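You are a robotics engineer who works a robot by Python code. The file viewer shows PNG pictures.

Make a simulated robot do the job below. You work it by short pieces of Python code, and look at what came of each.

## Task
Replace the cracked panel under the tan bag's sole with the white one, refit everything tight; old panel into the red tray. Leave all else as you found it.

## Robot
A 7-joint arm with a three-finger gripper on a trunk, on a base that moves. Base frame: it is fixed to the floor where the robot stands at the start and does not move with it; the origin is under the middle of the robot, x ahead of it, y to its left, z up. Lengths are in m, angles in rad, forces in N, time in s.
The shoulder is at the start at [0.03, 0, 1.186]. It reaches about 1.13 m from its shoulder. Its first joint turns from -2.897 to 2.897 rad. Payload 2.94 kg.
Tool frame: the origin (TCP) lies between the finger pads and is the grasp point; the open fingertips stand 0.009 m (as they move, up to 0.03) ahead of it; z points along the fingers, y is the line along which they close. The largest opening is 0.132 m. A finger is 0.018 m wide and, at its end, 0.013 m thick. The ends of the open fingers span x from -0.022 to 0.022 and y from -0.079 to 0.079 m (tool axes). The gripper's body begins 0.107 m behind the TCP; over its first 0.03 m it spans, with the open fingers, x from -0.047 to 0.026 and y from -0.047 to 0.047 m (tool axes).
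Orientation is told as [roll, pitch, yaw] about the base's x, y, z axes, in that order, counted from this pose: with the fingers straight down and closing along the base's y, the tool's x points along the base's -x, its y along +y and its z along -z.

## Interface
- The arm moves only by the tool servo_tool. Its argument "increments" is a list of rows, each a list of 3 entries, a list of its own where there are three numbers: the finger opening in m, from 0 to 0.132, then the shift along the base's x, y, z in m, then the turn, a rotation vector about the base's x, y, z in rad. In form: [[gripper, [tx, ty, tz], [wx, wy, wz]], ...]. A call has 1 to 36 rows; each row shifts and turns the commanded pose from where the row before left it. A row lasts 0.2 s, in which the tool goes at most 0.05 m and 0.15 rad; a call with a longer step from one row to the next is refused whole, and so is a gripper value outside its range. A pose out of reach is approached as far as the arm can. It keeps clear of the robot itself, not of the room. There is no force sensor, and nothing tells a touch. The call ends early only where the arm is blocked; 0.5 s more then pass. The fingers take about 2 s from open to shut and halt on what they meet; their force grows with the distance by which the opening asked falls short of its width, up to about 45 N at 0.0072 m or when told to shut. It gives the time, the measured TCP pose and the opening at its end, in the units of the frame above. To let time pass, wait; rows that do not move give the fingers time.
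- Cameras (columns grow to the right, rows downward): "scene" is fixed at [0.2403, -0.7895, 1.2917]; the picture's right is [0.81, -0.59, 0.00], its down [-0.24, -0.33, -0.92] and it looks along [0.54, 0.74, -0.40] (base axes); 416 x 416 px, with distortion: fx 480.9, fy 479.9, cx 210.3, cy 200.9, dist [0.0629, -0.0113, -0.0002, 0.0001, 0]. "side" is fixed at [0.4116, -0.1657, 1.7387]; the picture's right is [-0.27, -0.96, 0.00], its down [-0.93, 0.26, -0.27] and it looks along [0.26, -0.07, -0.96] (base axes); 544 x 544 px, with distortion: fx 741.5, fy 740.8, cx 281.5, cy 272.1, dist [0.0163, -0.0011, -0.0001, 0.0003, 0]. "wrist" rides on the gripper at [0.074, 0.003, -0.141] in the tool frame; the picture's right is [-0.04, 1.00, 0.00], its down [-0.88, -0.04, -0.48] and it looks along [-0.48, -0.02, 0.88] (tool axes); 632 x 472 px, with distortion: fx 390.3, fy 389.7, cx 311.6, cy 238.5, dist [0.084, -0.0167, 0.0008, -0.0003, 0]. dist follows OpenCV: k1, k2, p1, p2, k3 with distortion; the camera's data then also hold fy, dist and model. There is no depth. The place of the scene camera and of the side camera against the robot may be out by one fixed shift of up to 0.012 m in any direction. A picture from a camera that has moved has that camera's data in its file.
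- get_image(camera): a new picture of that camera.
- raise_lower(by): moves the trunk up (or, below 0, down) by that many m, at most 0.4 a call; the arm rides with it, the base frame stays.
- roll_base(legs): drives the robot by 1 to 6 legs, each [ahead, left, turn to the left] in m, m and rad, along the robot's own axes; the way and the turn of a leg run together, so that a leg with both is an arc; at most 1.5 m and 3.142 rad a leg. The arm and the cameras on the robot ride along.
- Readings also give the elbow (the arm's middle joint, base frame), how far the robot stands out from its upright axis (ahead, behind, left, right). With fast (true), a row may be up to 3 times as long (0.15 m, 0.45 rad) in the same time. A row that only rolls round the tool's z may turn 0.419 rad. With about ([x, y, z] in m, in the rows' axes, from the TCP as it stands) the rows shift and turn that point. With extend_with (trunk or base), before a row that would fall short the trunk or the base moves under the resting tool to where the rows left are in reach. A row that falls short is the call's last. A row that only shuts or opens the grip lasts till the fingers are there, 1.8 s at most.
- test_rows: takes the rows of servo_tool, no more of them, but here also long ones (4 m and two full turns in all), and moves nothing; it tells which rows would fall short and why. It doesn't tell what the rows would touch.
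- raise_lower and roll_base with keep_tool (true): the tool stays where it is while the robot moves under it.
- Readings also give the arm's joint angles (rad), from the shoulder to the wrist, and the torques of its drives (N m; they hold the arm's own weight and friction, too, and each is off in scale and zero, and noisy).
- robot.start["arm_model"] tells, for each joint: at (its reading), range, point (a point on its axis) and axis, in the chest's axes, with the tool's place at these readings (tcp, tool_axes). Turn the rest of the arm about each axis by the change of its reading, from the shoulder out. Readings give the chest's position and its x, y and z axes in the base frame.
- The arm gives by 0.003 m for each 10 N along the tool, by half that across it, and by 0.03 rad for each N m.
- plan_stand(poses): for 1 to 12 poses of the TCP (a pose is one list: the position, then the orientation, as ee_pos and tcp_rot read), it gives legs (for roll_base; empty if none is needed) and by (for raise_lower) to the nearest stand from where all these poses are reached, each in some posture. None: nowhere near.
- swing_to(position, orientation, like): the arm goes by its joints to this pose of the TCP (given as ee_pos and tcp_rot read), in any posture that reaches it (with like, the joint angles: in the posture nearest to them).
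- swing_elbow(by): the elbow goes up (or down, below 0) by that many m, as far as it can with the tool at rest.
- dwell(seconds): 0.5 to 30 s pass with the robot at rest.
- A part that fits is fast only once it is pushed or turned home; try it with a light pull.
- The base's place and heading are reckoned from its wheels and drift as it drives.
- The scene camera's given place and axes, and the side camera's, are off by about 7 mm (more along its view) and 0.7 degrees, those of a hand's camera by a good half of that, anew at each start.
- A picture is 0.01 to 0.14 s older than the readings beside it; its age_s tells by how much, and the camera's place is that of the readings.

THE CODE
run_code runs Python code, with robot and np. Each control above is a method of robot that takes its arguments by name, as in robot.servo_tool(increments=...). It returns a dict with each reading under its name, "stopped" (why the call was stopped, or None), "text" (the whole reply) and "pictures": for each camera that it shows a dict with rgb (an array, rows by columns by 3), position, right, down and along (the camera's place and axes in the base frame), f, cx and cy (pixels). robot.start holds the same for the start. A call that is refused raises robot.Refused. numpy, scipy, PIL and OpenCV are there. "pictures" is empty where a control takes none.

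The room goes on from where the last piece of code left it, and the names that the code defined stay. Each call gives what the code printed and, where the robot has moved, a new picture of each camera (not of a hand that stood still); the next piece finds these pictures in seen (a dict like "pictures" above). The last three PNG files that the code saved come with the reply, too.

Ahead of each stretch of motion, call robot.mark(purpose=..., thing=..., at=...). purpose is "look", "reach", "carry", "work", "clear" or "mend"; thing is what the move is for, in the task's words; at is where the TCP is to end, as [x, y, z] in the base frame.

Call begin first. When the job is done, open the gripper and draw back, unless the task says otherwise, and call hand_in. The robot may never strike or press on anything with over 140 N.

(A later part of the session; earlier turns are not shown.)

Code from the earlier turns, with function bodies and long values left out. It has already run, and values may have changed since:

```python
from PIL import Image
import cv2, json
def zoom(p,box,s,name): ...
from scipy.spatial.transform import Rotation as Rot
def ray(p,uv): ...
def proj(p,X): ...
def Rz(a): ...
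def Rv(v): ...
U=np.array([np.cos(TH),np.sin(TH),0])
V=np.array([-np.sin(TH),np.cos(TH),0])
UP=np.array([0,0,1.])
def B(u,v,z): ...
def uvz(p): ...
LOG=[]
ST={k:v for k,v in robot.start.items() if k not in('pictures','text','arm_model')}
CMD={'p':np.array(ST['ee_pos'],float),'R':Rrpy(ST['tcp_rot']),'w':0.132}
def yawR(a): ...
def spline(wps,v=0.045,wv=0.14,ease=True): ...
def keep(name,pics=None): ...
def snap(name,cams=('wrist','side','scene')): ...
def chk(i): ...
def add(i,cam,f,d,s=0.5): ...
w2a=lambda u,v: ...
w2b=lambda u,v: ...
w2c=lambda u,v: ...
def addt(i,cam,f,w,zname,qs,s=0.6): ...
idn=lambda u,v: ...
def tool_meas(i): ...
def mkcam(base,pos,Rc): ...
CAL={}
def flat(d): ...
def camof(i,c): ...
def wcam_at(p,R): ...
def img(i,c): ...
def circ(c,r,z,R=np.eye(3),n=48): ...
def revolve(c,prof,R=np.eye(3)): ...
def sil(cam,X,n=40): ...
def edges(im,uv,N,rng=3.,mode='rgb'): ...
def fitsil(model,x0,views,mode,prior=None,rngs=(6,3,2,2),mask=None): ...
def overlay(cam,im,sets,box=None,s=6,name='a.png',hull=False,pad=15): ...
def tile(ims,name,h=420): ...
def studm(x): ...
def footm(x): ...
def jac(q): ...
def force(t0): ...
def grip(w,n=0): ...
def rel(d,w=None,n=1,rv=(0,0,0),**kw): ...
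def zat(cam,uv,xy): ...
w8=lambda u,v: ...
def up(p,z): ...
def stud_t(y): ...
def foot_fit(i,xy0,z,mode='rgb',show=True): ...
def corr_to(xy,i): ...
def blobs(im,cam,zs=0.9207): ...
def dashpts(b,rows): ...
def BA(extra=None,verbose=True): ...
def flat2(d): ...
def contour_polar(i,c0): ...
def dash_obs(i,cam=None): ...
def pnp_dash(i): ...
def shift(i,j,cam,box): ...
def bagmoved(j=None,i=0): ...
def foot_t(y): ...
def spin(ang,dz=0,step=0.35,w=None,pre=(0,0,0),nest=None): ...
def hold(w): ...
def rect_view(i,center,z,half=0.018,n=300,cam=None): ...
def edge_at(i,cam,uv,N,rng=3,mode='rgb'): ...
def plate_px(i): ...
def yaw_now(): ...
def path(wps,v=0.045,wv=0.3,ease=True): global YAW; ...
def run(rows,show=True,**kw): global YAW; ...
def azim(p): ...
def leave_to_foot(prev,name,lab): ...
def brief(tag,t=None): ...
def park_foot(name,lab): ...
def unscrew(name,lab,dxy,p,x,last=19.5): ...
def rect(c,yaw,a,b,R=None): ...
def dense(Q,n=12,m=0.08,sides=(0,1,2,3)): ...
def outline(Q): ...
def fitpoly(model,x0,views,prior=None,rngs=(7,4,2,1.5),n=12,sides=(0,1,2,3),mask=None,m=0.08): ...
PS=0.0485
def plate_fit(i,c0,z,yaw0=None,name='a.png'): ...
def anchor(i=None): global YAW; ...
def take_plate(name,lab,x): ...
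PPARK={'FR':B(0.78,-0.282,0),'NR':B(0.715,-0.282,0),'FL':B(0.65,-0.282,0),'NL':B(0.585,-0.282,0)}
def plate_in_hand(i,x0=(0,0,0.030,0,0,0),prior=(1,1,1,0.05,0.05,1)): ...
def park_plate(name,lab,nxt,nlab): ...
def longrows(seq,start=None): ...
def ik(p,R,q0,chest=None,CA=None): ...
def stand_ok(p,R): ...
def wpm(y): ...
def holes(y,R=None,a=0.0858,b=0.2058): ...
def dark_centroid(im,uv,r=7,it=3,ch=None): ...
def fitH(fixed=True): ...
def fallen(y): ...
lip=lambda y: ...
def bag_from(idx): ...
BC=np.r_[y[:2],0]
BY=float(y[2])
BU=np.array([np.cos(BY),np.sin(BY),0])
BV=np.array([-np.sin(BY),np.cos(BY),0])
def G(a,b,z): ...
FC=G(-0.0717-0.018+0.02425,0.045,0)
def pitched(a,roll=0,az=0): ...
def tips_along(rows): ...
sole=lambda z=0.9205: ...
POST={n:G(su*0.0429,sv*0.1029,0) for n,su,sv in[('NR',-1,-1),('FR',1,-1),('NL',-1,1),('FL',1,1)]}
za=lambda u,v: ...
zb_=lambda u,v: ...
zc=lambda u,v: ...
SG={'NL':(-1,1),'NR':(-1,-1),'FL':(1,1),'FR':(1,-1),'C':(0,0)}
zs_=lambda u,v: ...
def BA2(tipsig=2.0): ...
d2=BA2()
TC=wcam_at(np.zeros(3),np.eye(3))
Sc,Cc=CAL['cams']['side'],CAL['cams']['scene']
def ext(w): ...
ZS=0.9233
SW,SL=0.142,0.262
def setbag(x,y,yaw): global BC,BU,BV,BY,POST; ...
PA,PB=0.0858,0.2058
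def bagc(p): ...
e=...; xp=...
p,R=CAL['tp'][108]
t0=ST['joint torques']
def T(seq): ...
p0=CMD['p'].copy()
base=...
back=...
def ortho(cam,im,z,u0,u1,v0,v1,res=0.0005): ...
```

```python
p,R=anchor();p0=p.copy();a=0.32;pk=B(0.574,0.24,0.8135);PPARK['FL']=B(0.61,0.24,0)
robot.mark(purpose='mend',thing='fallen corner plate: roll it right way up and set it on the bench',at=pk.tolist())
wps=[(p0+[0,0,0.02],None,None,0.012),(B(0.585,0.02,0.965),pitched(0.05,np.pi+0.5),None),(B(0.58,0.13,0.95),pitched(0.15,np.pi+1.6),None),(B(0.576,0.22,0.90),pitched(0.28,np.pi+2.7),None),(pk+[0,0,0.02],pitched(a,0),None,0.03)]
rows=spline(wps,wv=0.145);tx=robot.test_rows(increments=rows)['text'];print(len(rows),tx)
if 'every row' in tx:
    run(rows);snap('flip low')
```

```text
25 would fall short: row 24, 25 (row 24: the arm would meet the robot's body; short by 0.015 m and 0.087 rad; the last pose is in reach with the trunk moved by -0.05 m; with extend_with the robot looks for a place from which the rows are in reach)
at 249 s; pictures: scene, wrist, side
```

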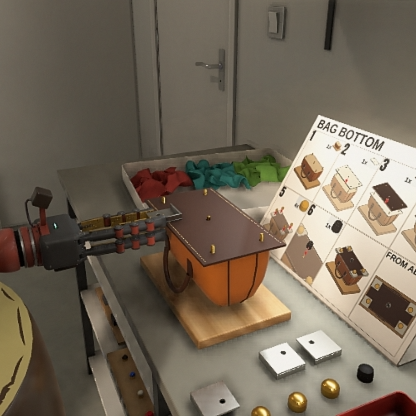

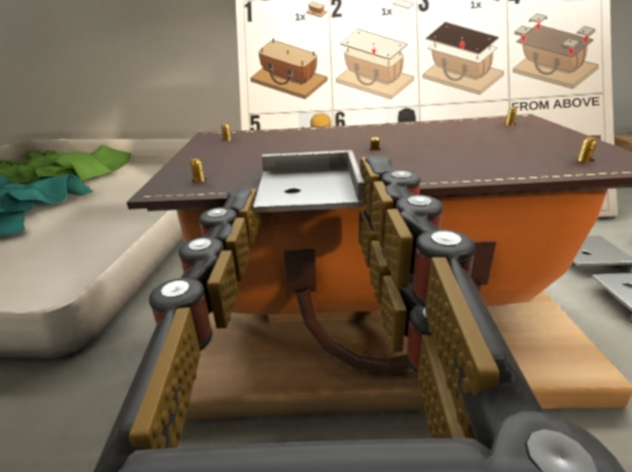

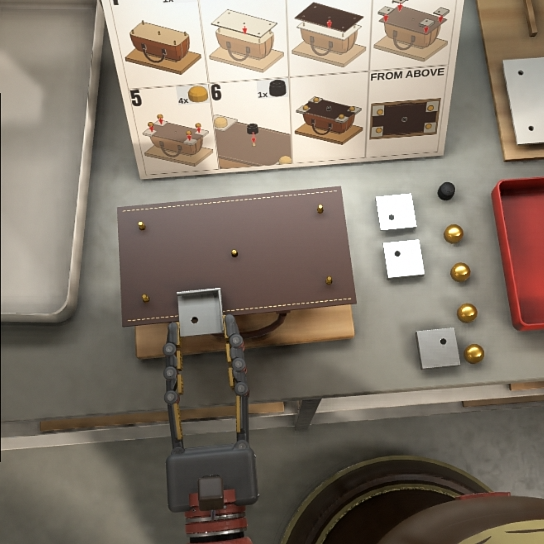

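```python
best=None
for vv,az in[(0.24,0.25),(0.24,0.4),(0.22,0.15),(0.22,0.3),(0.2,0.2)]:
    dirv=Rz(az)@BU;pk=up(B(0.612,vv,0)-0.0365*dirv,0.8135)
    wps=[(p0+[0,0,0.02],None,None,0.012),(B(0.585,0.02,0.965),pitched(0.05,np.pi+0.5),None),(B(0.58,0.12,0.95),pitched(0.15,np.pi+1.6,az*0.5),None),(up(pk,0.90)-0.01*V,pitched(0.28,np.pi+2.7,az),None),(pk+[0,0,0.02],pitched(a,0,az),None,0.03)]
    rows=spline(wps,wv=0.145);tx=robot.test_rows(increments=rows+[[0.043,[0,0,-0.025],[0,0,0]]])['text'];print(vv,az,len(rows),tx[:150])
    if 'every row' in tx and best is None: best=(rows,pk,az,vv)
if best:
    rows,pk,az,vv=best;PPARK['FL']=B(0.612,vv,0);run(rows);snap('flip low')
```

```text
0.24 0.25 25 every row is in reach
0.24 0.4 25 every row is in reach
0.22 0.15 25 every row is in reach
0.22 0.3 25 every row is in reach
0.2 0.2 25 every row is in reach
t 254.7 pos [0.6099, 0.1231, 0.8321] uvz [0.5768 0.2332 0.8321] rot [-0.007, -1.251, 0.08] w 0.0487 stop None 
  q [-1.403, 0.382, 1.599, 0.677, -1.815, 1.087, 2.649] tq [0.05, -20.5, -23.99, -8.53, -1.26, 1.25, 0.03]
  meas-cmd mm [ 0.6047  2.3485 -1.4   ] mrad [-2.1797 -0.3688  2.6684]
at 255 s; pictures: scene, wrist, side
```

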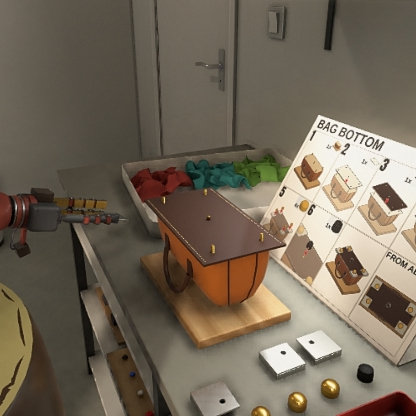

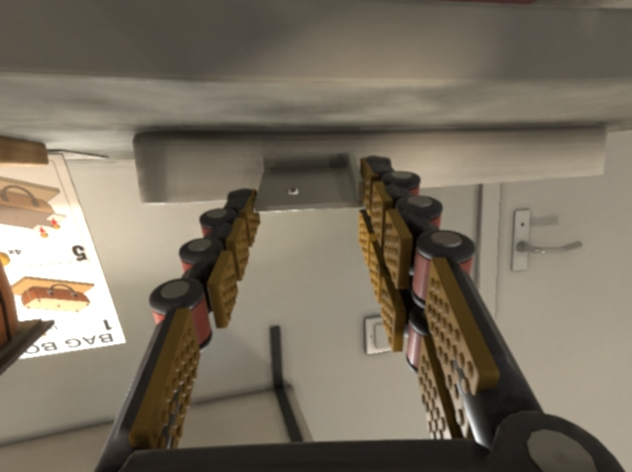

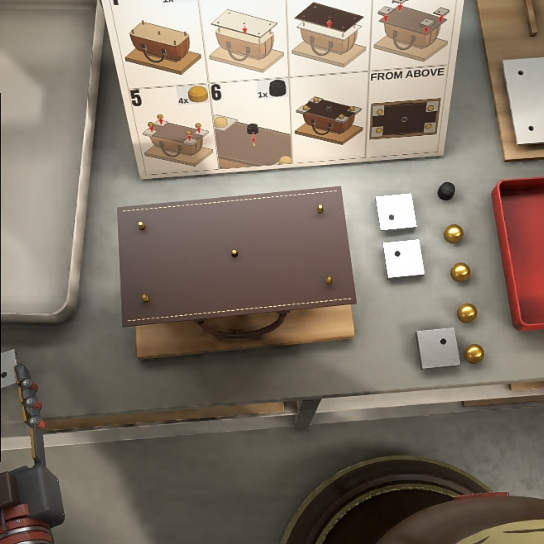

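```python
p,R=anchor();t0=ST['joint torques']
run(spline([(up(p,0.8133),None,None,0.008)]),False);brief('down',t0);snap('flip down')
run(hold(0.062),False);snap('flip released');brief('open',t0)
RP=pitched(0,1.5*np.pi);p0=CMD['p'].copy();PRE=G(-0.071-0.008-0.0285,0,ZS-0.0015)
robot.mark(purpose='reach',thing='sole: pinch its near edge',at=G(-0.093,0,ZS-0.0015).tolist())
wps=[(p0+[0,0,0.035],None,0.062,0.02),(B(0.575,0.13,0.91),pitched(0.15,1.78*np.pi,0.15),0.014),(G(-0.125,0.04,0.922),pitched(0.02,1.54*np.pi,0.02),0.014),(PRE,RP,0.014,0.025)]
rows=spline(wps);tx=robot.test_rows(increments=rows)['text'];print(len(rows),tx);print(tips_along(rows).T)
if 'every row' in tx: run(rows);snap('pre pinch')
```

```text
down z 0.8144 w 0.0487 q7 2.669 tq7 -0.08 err [ 0.2 -0.6  1.1] yawerr 0.5 F [-2.3 -1.2 -0.4] None
open z 0.8127 w 0.0618 q7 2.67 tq7 0.02 err [ 0.4  1.  -0.6] yawerr 5.4 F [-2.9 -1.7  2. ] None
15 every row is in reach
[[-0.0742 -0.0742 -0.0809 -0.0822 -0.0837 -0.0854 -0.0873 -0.0886 -0.0892 -0.0898 -0.0906 -0.0914 -0.0897 -0.0802 -0.0755]
 [ 0.7923  0.8122  0.8251  0.836   0.8476  0.8597  0.8725  0.8778  0.881   0.8849  0.8895  0.8946  0.8992  0.9009  0.9018]]
t 260.2 pos [0.5708, -0.1723, 0.9227] uvz [ 0.5928 -0.0644  0.9227] rot [-1.57, 0.002, 1.393] w 0.0137 stop None 
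  q [-1.272, 0.061, 1.649, 1.428, -1.89, 1.571, 1.573] tq [-0.02, -11.27, -19.19, -2.41, 0.11, 1.69, -0.14]
  meas-cmd mm [0.615  0.8728 0.9   ] mrad [-1.8268  1.1389  1.5161]
at 260 s; pictures: scene, wrist, side
```

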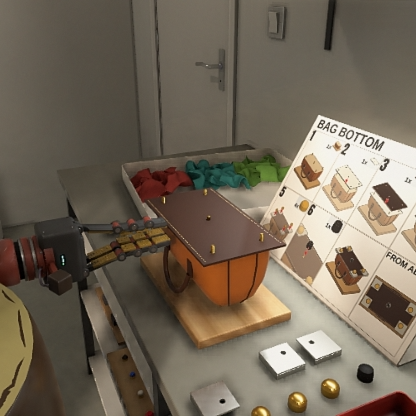

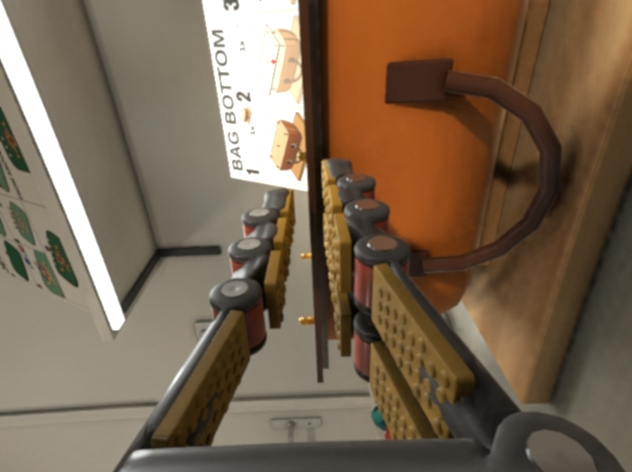

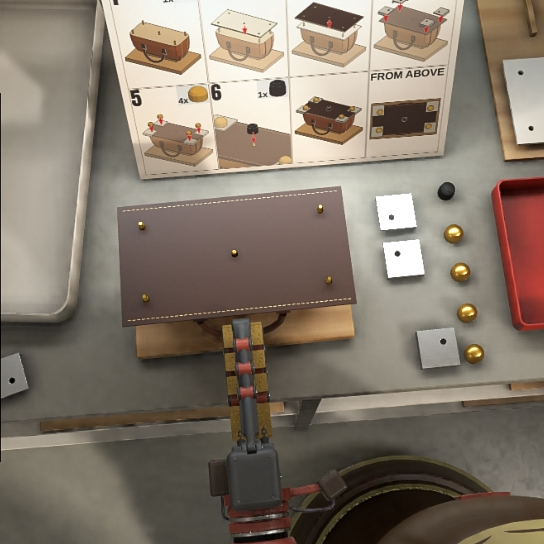

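```python
j=len(LOG)-1;c=camof(j,'wrist');p,R=tool_meas(j);print(j,bagc(p),Rot.from_matrix(R@RP.T).as_rotvec())
def seg(a,b,n=20): return np.array(a)+np.linspace(0,1,n)[:,None]*(np.array(b)-np.array(a))
def rot90(I): return np.ascontiguousarray(np.rot90(I,-1))
sets=[seg(G(-0.071,-0.09,ZS),G(-0.071,0.131,ZS)),seg(G(-0.071,-0.09,ZS-0.003),G(-0.071,0.131,ZS-0.003)),seg(G(-0.065,-0.09,ZS-0.007),G(-0.065,0.125,ZS-0.007))]
I=overlay(c,img(j,'wrist'),sets,box=(280,0,350,200),s=7,name=None);I2=overlay(c,img(j,'wrist'),sets,box=(280,200,350,400),s=7,name=None)
Image.fromarray(np.vstack([rot90(I),rot90(I2)])).save('a.png')
I=np.array(Image.fromarray(img(j,'wrist')).crop((280,0,350,200)).resize((490,1400),Image.BICUBIC)).astype(float);I2=np.array(Image.fromarray(img(j,'wrist')).crop((280,200,350,400)).resize((490,1400),Image.BICUBIC)).astype(float)
Image.fromarray((255*(np.vstack([rot90(I),rot90(I2)])/255)**0.55).astype(np.uint8)).save('b.png')
```

```text
113 [-0.1078  0.001   0.9227] [-0.0005  0.0001  0.0029]
at 260 s; pictures: a.png, b.png
```

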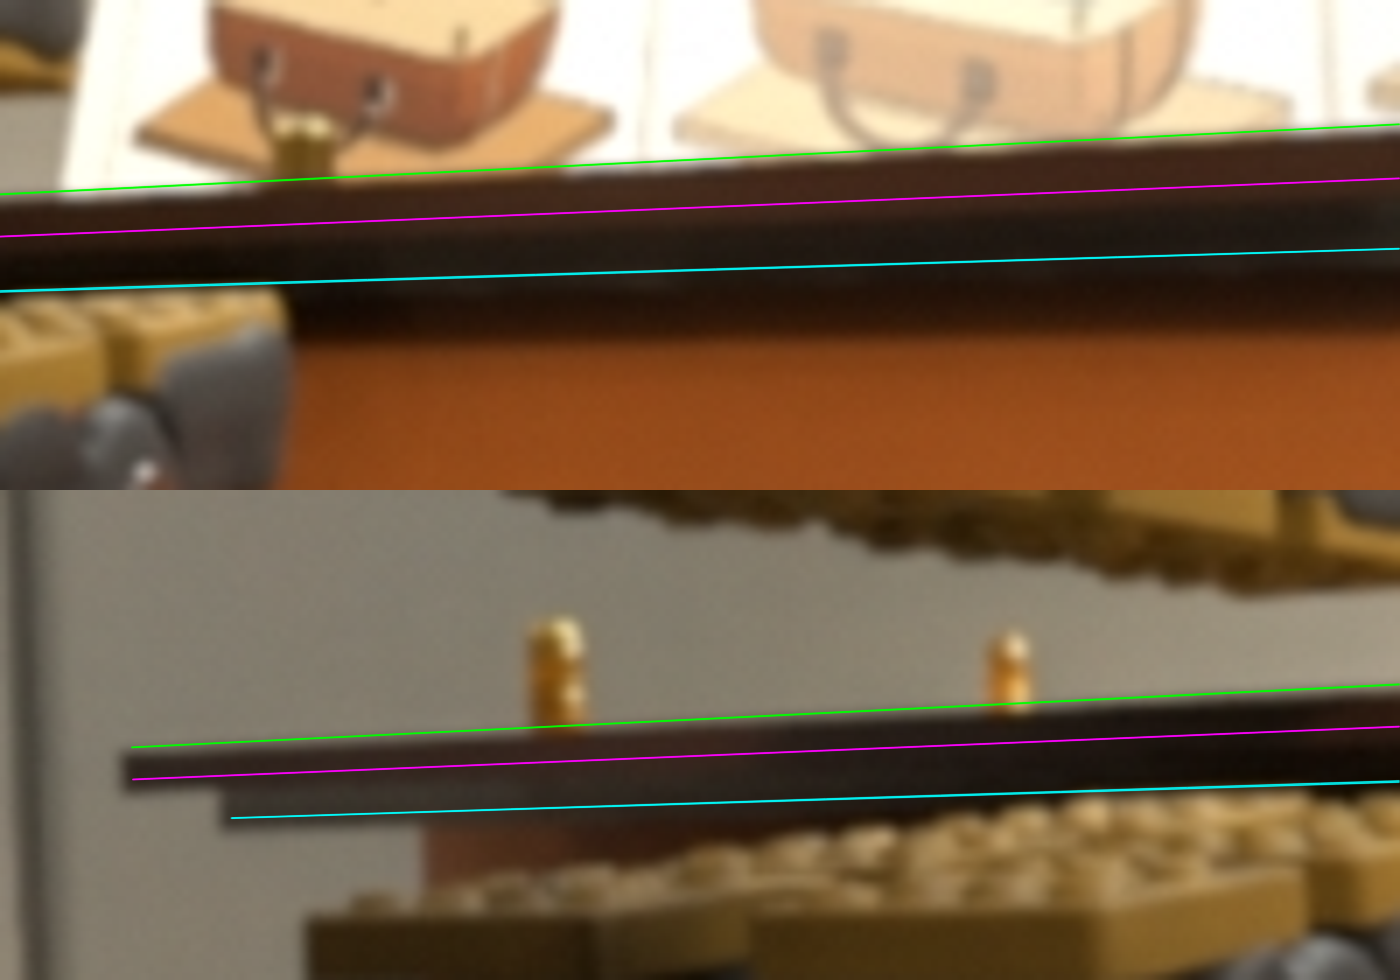

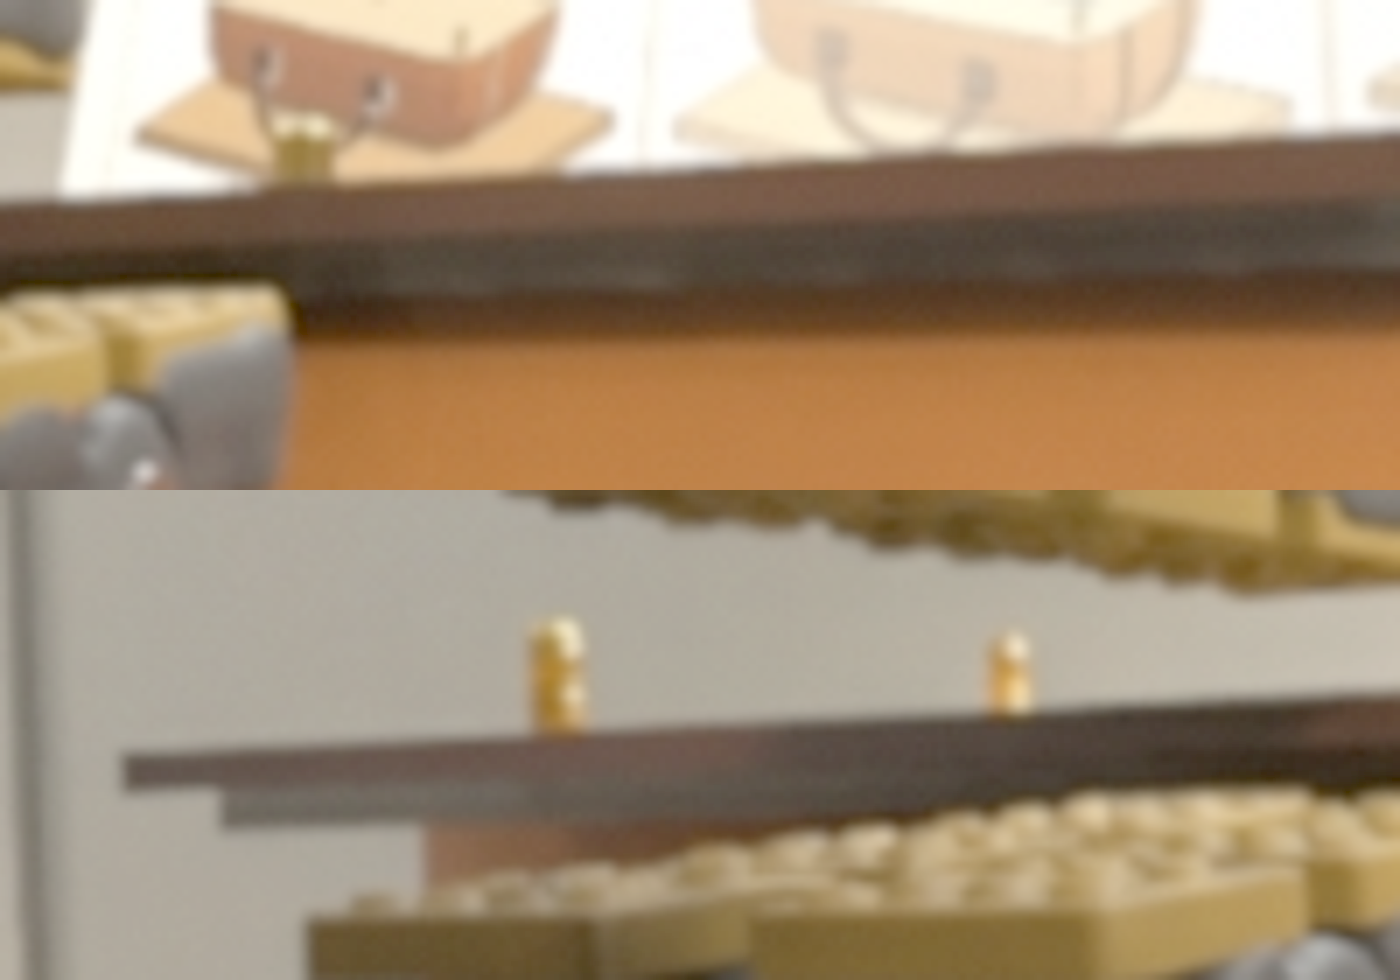

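```python
anchor();t0=ST['joint torques']
rows=[[0.009,(G(-0.104,0,0.921)-CMD['p']).tolist(),Rot.from_matrix(RP@R.T).as_rotvec().tolist()],[0.009,[0,0,0],[0,0,0]]]+[[0.009,(BU*0.0113/3).tolist(),[0,0,0]]]*3
run(rows,False);CMD['R']=RP.copy();brief('in',t0);snap('pinch in');j=len(LOG)-1;print(bagc(tool_meas(j)[0]))
def edgeview(j,name,box=(280,120,350,260),s=9):
    I=np.array(Image.fromarray(img(j,'wrist')).crop(box).resize(((box[2]-box[0])*s,(box[3]-box[1])*s),Image.BICUBIC)).astype(float)
    Image.fromarray((255*(rot90(I)/255)**0.6).astype(np.uint8)).save(name)
edgeview(j,'a.png');zoom(img(j,'side'),(205,295,275,355),14,'b.png');zoom(img(j,'scene'),(135,205,205,265),14,'c.png')
```

```text
in z 0.9217 w 0.0086 q7 1.578 tq7 -0.09 err [-0.2 -1.7  0.7] yawerr 0.5 F [-1.6 -0.2 -0.1] None
[-0.0933 -0.0012  0.9209]
at 261 s; pictures: scene, wrist, side, a.png, b.png, c.png
```

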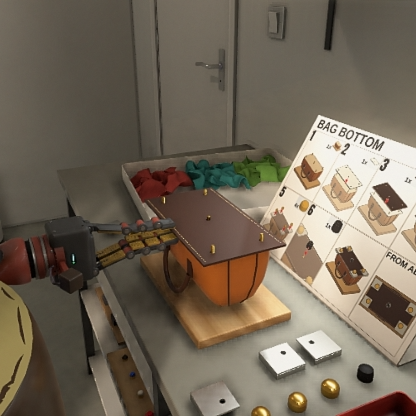

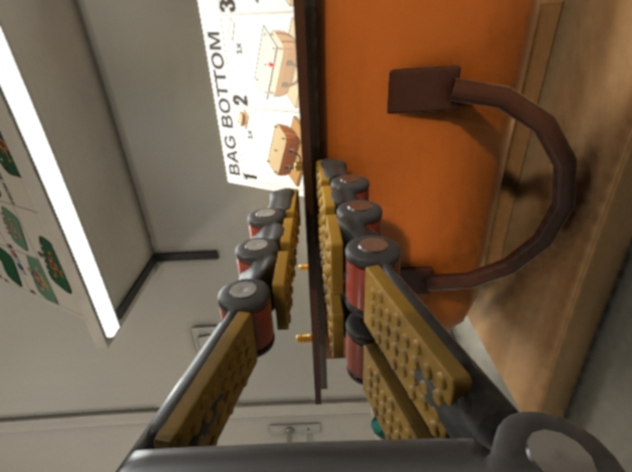

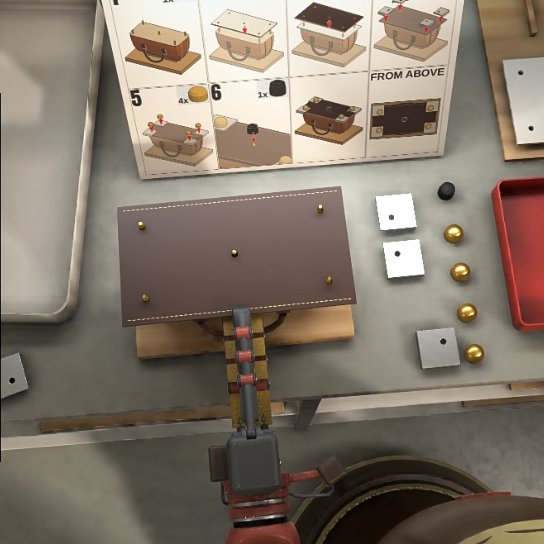

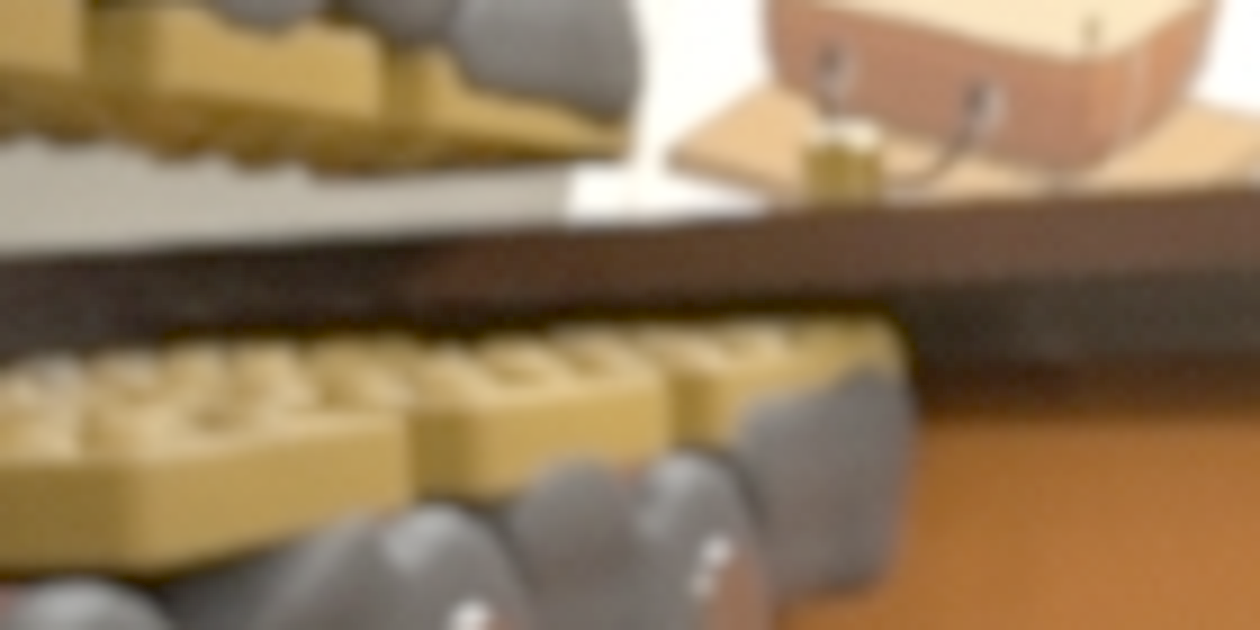

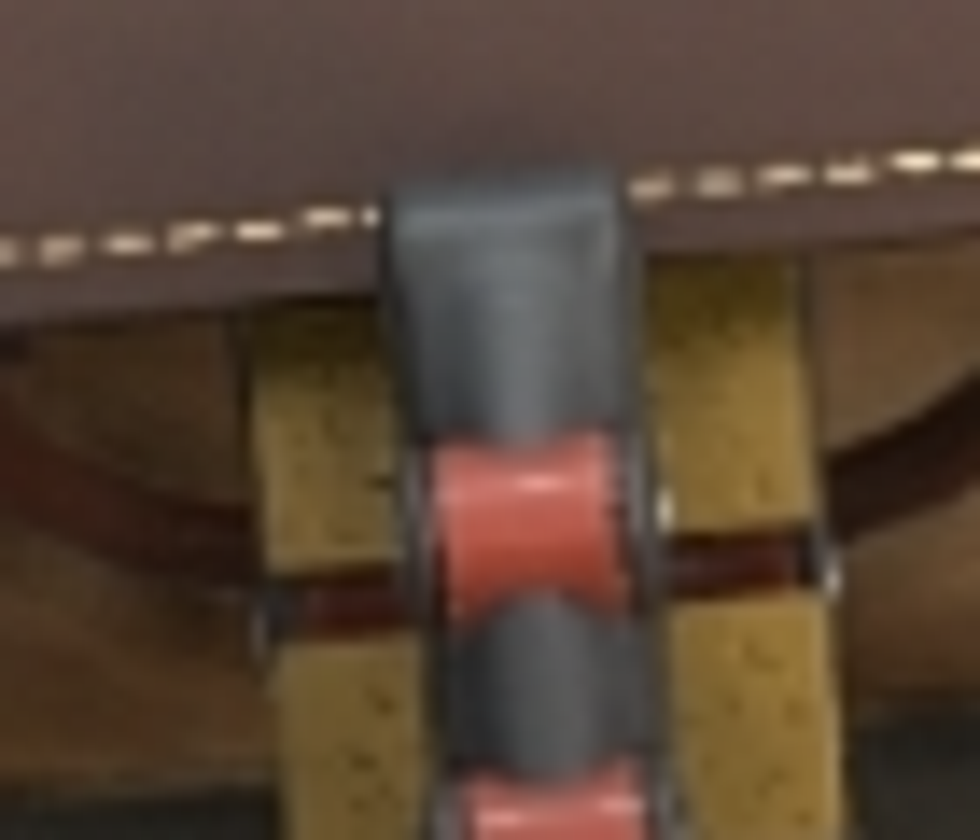

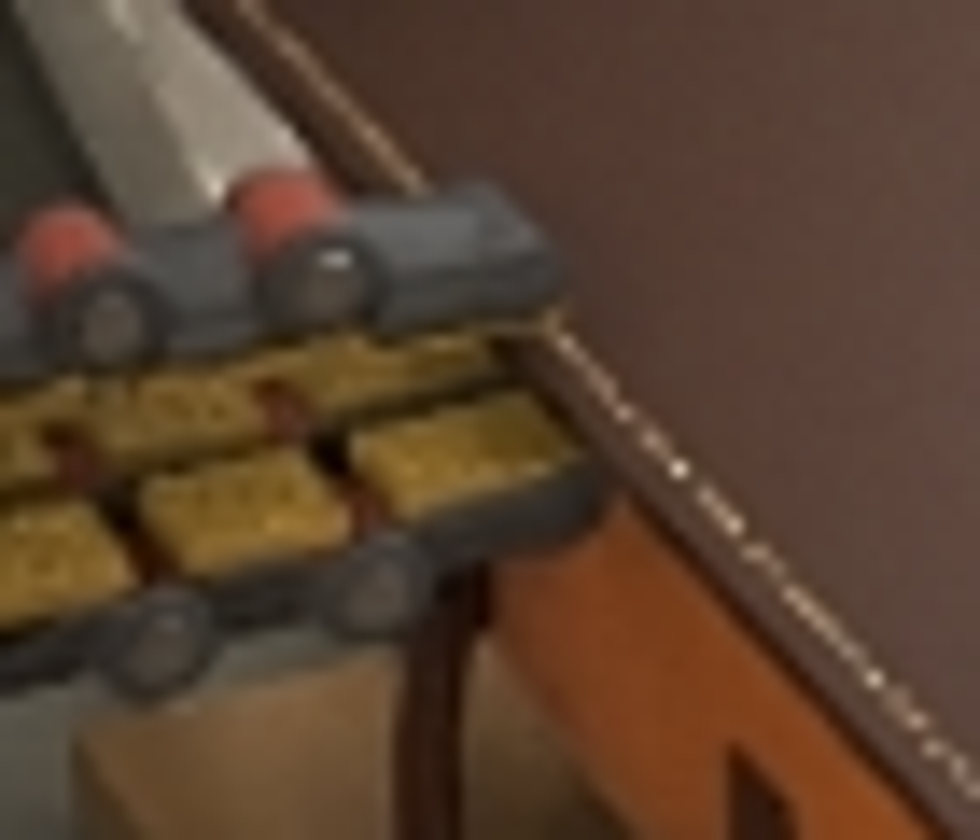

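```python
robot.mark(purpose='work',thing='sole: lift off the posts',at=G(-0.092,0,0.96).tolist())
run([[0.0,(BU*0.0014+[0,0,-0.0002]).tolist(),[0,0,0]]]+hold(0.0)*3,False);brief('pinch',t0);snap('sole pinched');t0=ST['joint torques']
run([[0.0,[0,0,0.002],[0,0,0]]]*3,False);brief('lift',t0);snap('sole lift 6');j=len(LOG)-1;bagmoved()
edgeview(j,'a.png',(270,0,350,420),3);zoom(img(j,'scene'),(135,180,305,290),7,'c.png')
```

```text
pinch z 0.9209 w 0.0039 q7 1.578 tq7 -0.09 err [ 0.8 -1.2  0.1] yawerr 0.5 F [-2.8  0.6 -2.2] None
lift z 0.9266 w 0.0039 q7 1.569 tq7 0.03 err [-1.  -1.3 -0.2] yawerr 2.5 F [ 2.4 -0.2  3.5] None
board NR [-0.37  0.74] board FR [-0.04  0.65] bag [-0.2   0.58] ref tray [ 0.02 -0.02]
at 263 s; pictures: scene, wrist, side, a.png, c.png
```

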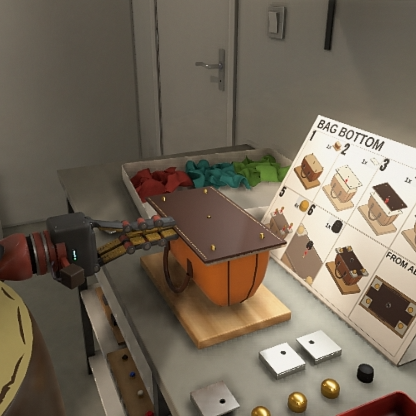

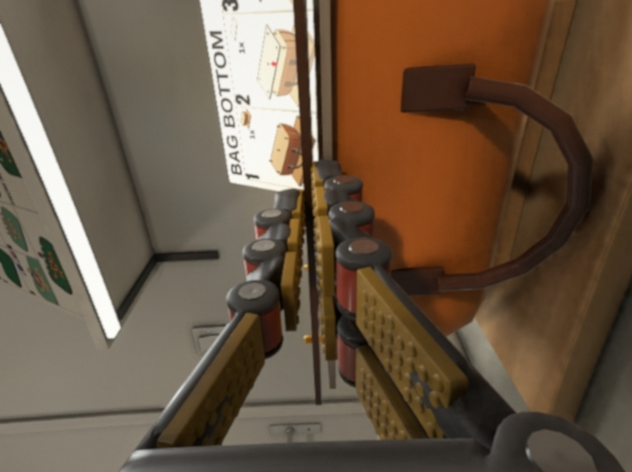

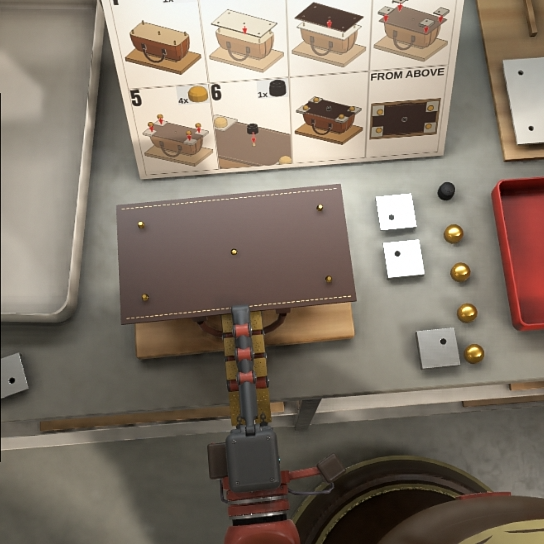

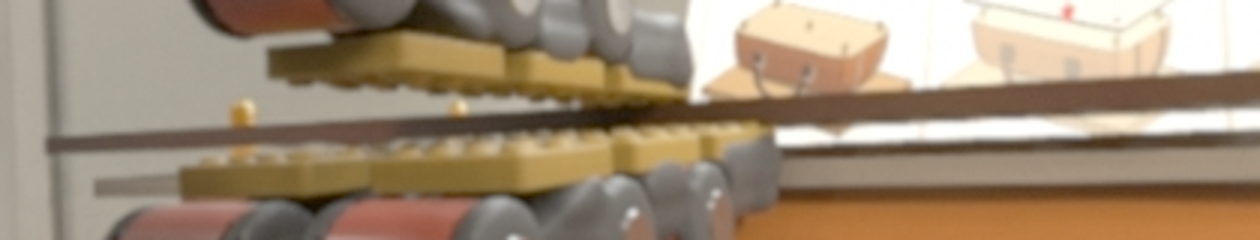

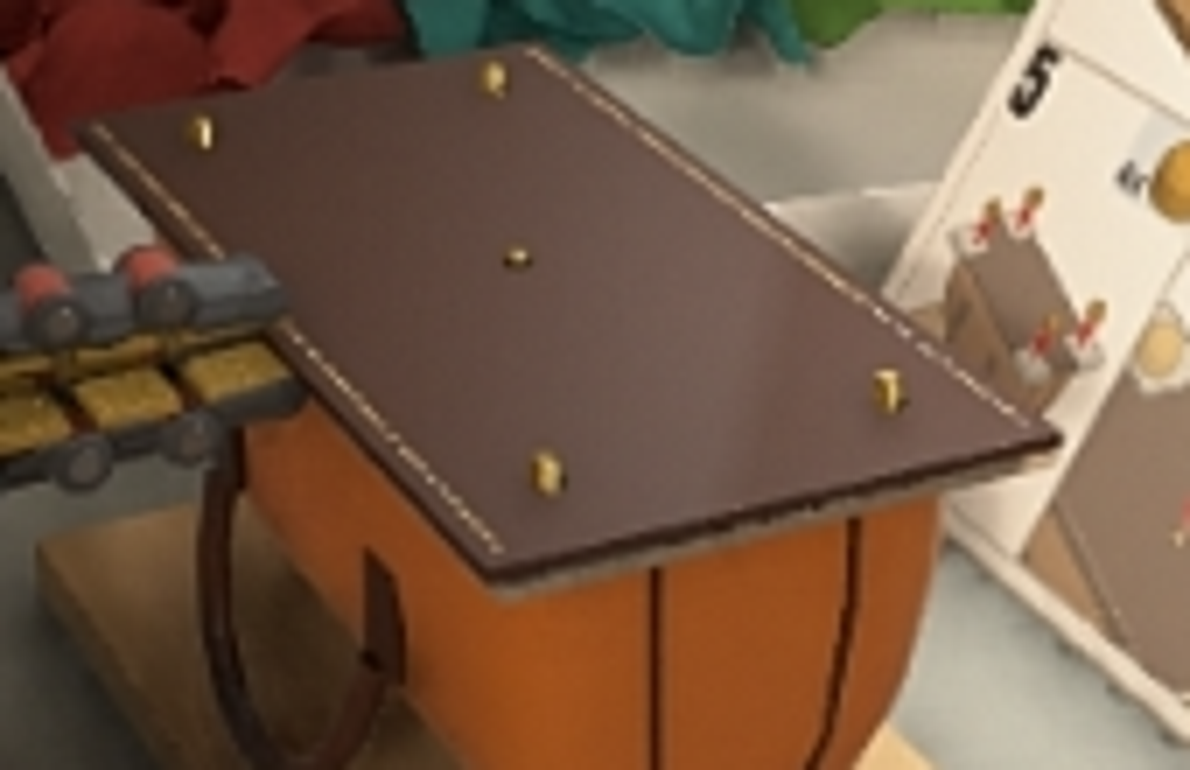

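```python
AZ=0.32;dirv=Rz(AZ)@BU;MP=B(0.648,0.212,0);RPK=pitched(0,1.5*np.pi,AZ);SPK=up(MP-0.0212*dirv,0.8285)
p0=CMD['p'].copy()
robot.mark(purpose='carry',thing='sole to a rest on the grey tray\'s rim',at=SPK.tolist())
wps=[(p0+[0,0,0.016],None,None,0.004),(up(p0,0.962),None,None,0.012),(up(p0+0.45*(SPK-p0),0.965),pitched(0,1.5*np.pi,AZ*0.45),None,0.028),(up(SPK,0.955),RPK,None,0.028),(up(SPK,0.852),RPK,None,0.022)]
rows=spline(wps);tx=robot.test_rows(increments=rows+[[0,[0,0,-0.03],[0,0,0]]])['text'];print(len(rows),tx)
if 'every row' in tx:
    run(rows[:7],False);snap('sole clear');j=len(LOG)-1;p,R=tool_meas(j)
    m=lambda y:rect(y[:3],0,SW,SL,R=Rv(y[3:6])@Rz(BY))
    x,e=fitpoly(m,np.r_[up(p+(0.0212+0.071)*BU,p[2]+0.001),0,0,0],[(Sc,img(j,'side')),(Cc,img(j,'scene'))],rngs=(3,2,1.5),n=20);print(bagc(p),bagc(x[:3]),'tilt about BU,BV,z',x[3:]@BU,x[3:]@BV,x[5],e)
```

```text
21 every row is in reach
[-0.0897  0.0223  0.9629] [0.002  0.0269 0.9644] tilt about BU,BV,z 0.002072354425286168 0.020340310065829387 0.027543160359926194 0.17405635094729632
at 265 s; pictures: scene, wrist, side
```

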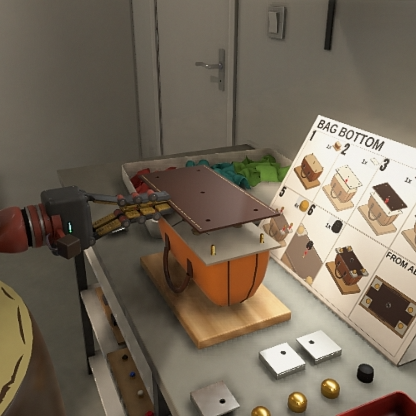

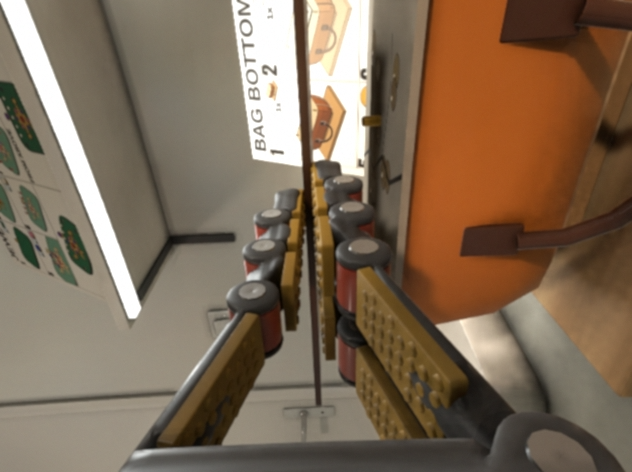

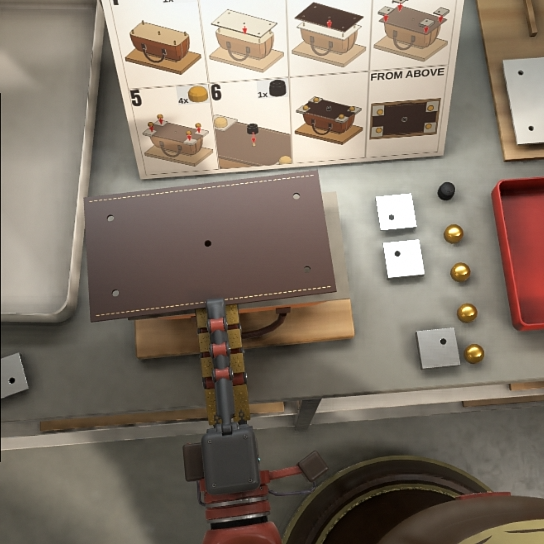

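```python
run(rows[7:]);snap('sole over rim');j=len(LOG)-1;p,R=tool_meas(j);print(uvz(p))
zoom(img(j,'scene'),(40,150,220,290),7,'c.png')
```

```text
t 268.5 pos [0.6554, 0.0854, 0.8524] uvz [0.6285 0.2045 0.8524] rot [-1.569, -0.005, 1.712] w 0.0039 stop None 
  q [-1.292, 0.658, 1.258, 1.009, -2.176, 1.449, 1.401] tq [-0.47, -21.42, -21.81, -5.88, -0.51, 1.86, -0.06]
  meas-cmd mm [ 0.4512 -0.8124  0.4   ] mrad [4.6981 2.4809 0.5214]
[0.6285 0.2043 0.8525]
at 269 s; pictures: scene, wrist, side, c.png
```

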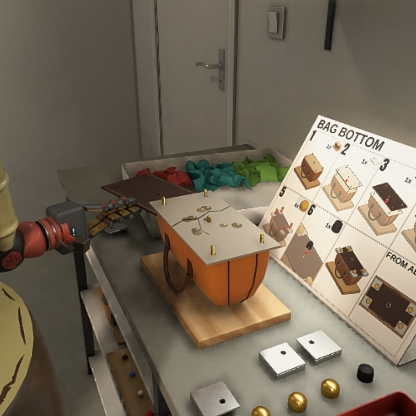

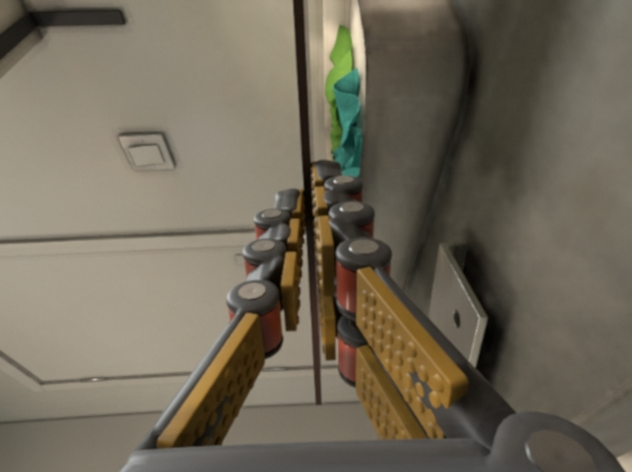

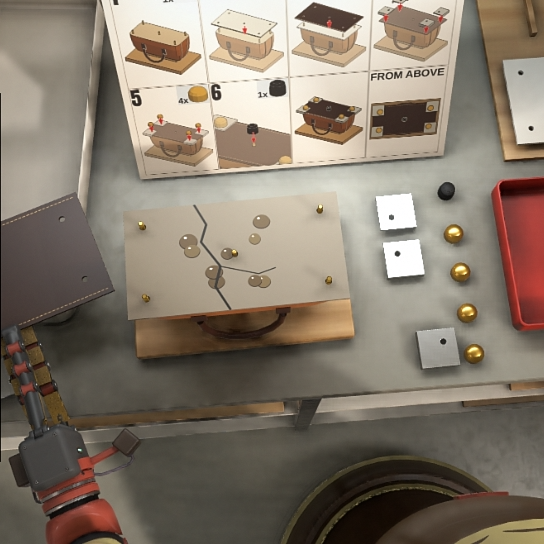

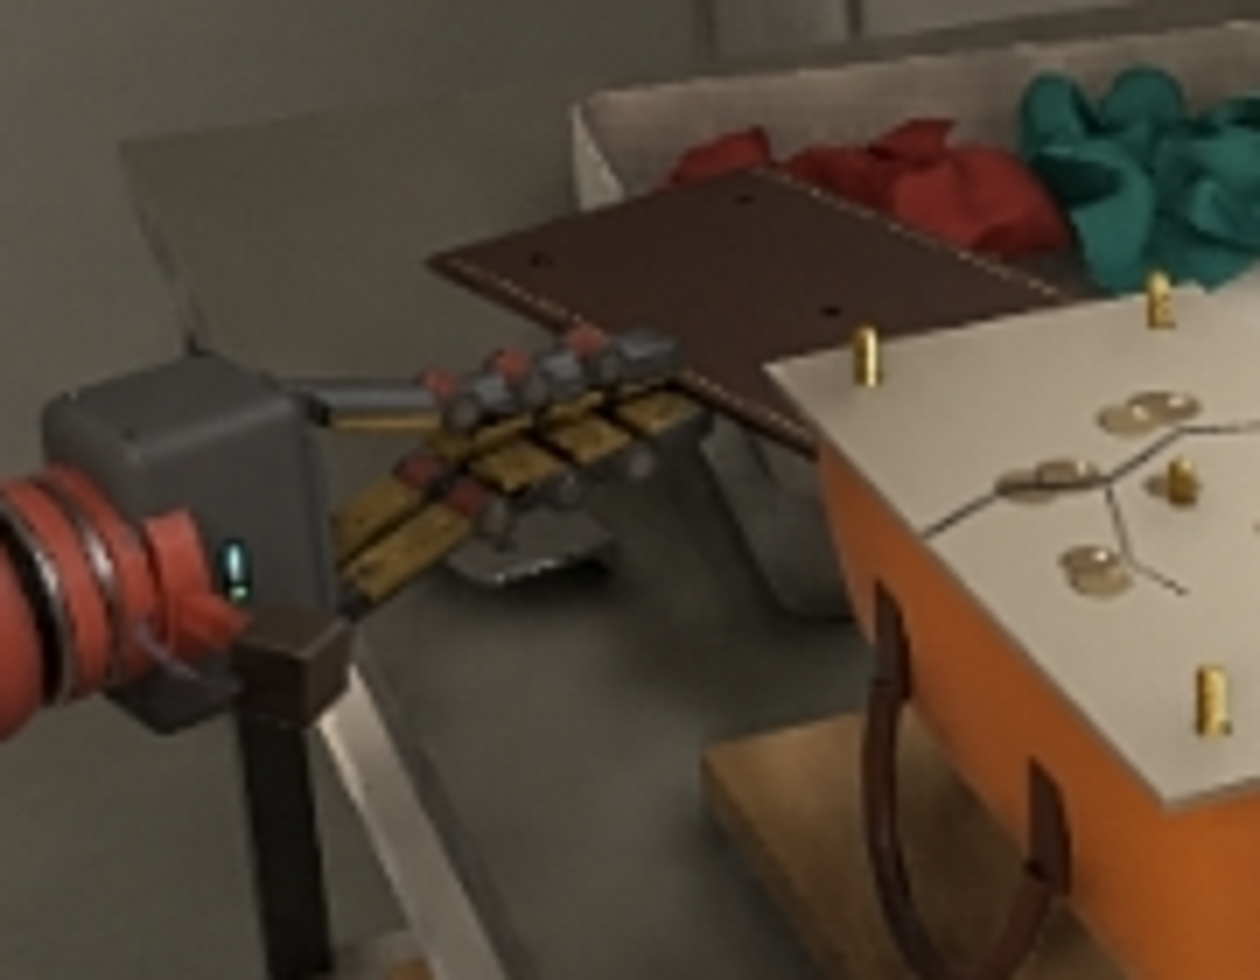

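```python
c=camof(j,'wrist');K=B(0.671,0.150,0);d1=B(0.994,-0.11,0)
zs=[]
for vv in(60,90,120,150):
    u=edge_at(j,'wrist',[(366,vv)],(1,0),4)[0];o,d=ray(c,(u,vv));t=((K-o)@d1)/(d@d1);X=o+t*d;zs.append(X[2]);print(u,uvz(X))
print('rim',np.median(zs))
anchor();t0=ST['joint torques'];zr=float(np.median(zs))
run(spline([(up(p,zr+0.0022),Rv(Rz(AZ)@BV*-0.012)@CMD['R'],None,0.006)]),False);brief('down',t0);snap('sole on rim');j=len(LOG)-1
edgeview(j,'a.png',(270,0,350,420),3)
```

```text
365.1855269722227 [0.6715 0.1542 0.827 ]
365.16146596843095 [0.6729 0.167  0.8261]
362.8182488724171 [0.6745 0.1817 0.826 ]
365.14819909168295 [0.6764 0.1991 0.8237]
rim 0.8260340093831064
down z 0.8266 w 0.0039 q7 1.408 tq7 -0.03 err [-0.8 -0.5 -1.6] yawerr -3.5 F [-0.3 -1.2  0.6] None
at 270 s; pictures: scene, wrist, side, a.png
```

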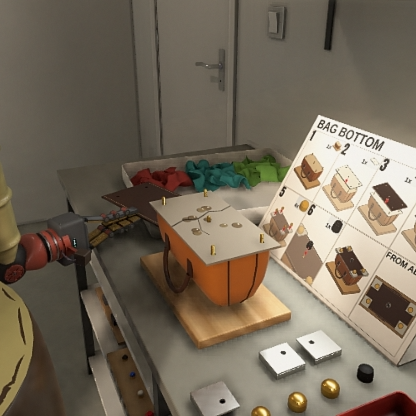

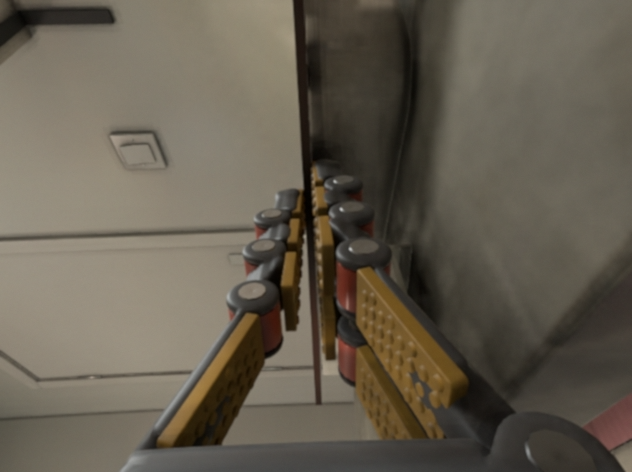

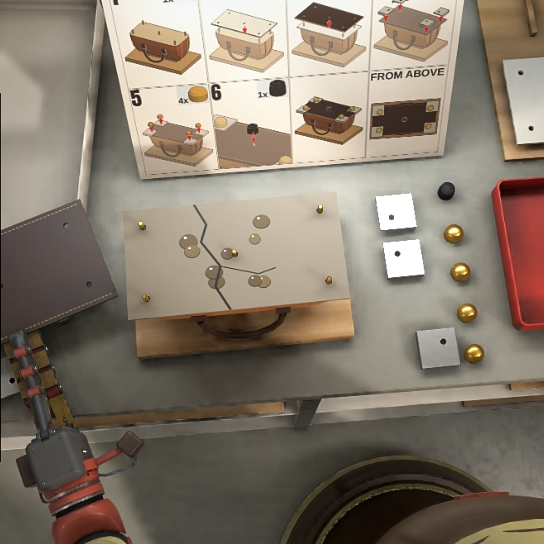

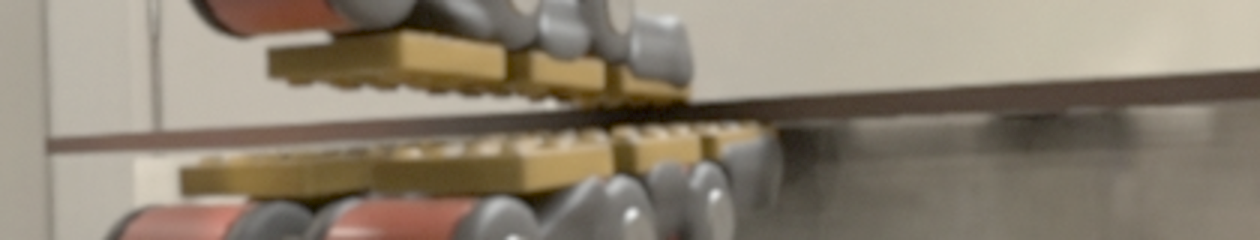

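```python
robot.mark(purpose='clear',thing='sole',at=(CMD['p']-0.03*dirv).tolist())
run(hold(0.011),False);brief('open',t0);snap('sole released');j=len(LOG)-1
edgeview(j,'a.png',(270,0,350,420),3);print(shift(j-1,j,'side',(40,200,122,330)),shift(j-1,j,'scene',(104,180,150,215)))
```

```text
open z 0.8265 w 0.0109 q7 1.408 tq7 0.05 err [-1.2 -0.5 -1.7] yawerr -1.5 F [-0.9 -0.9  0. ] None
[ 0.02 -0.15] [0.03 0.  ]
at 271 s; pictures: scene, wrist, side, a.png
```

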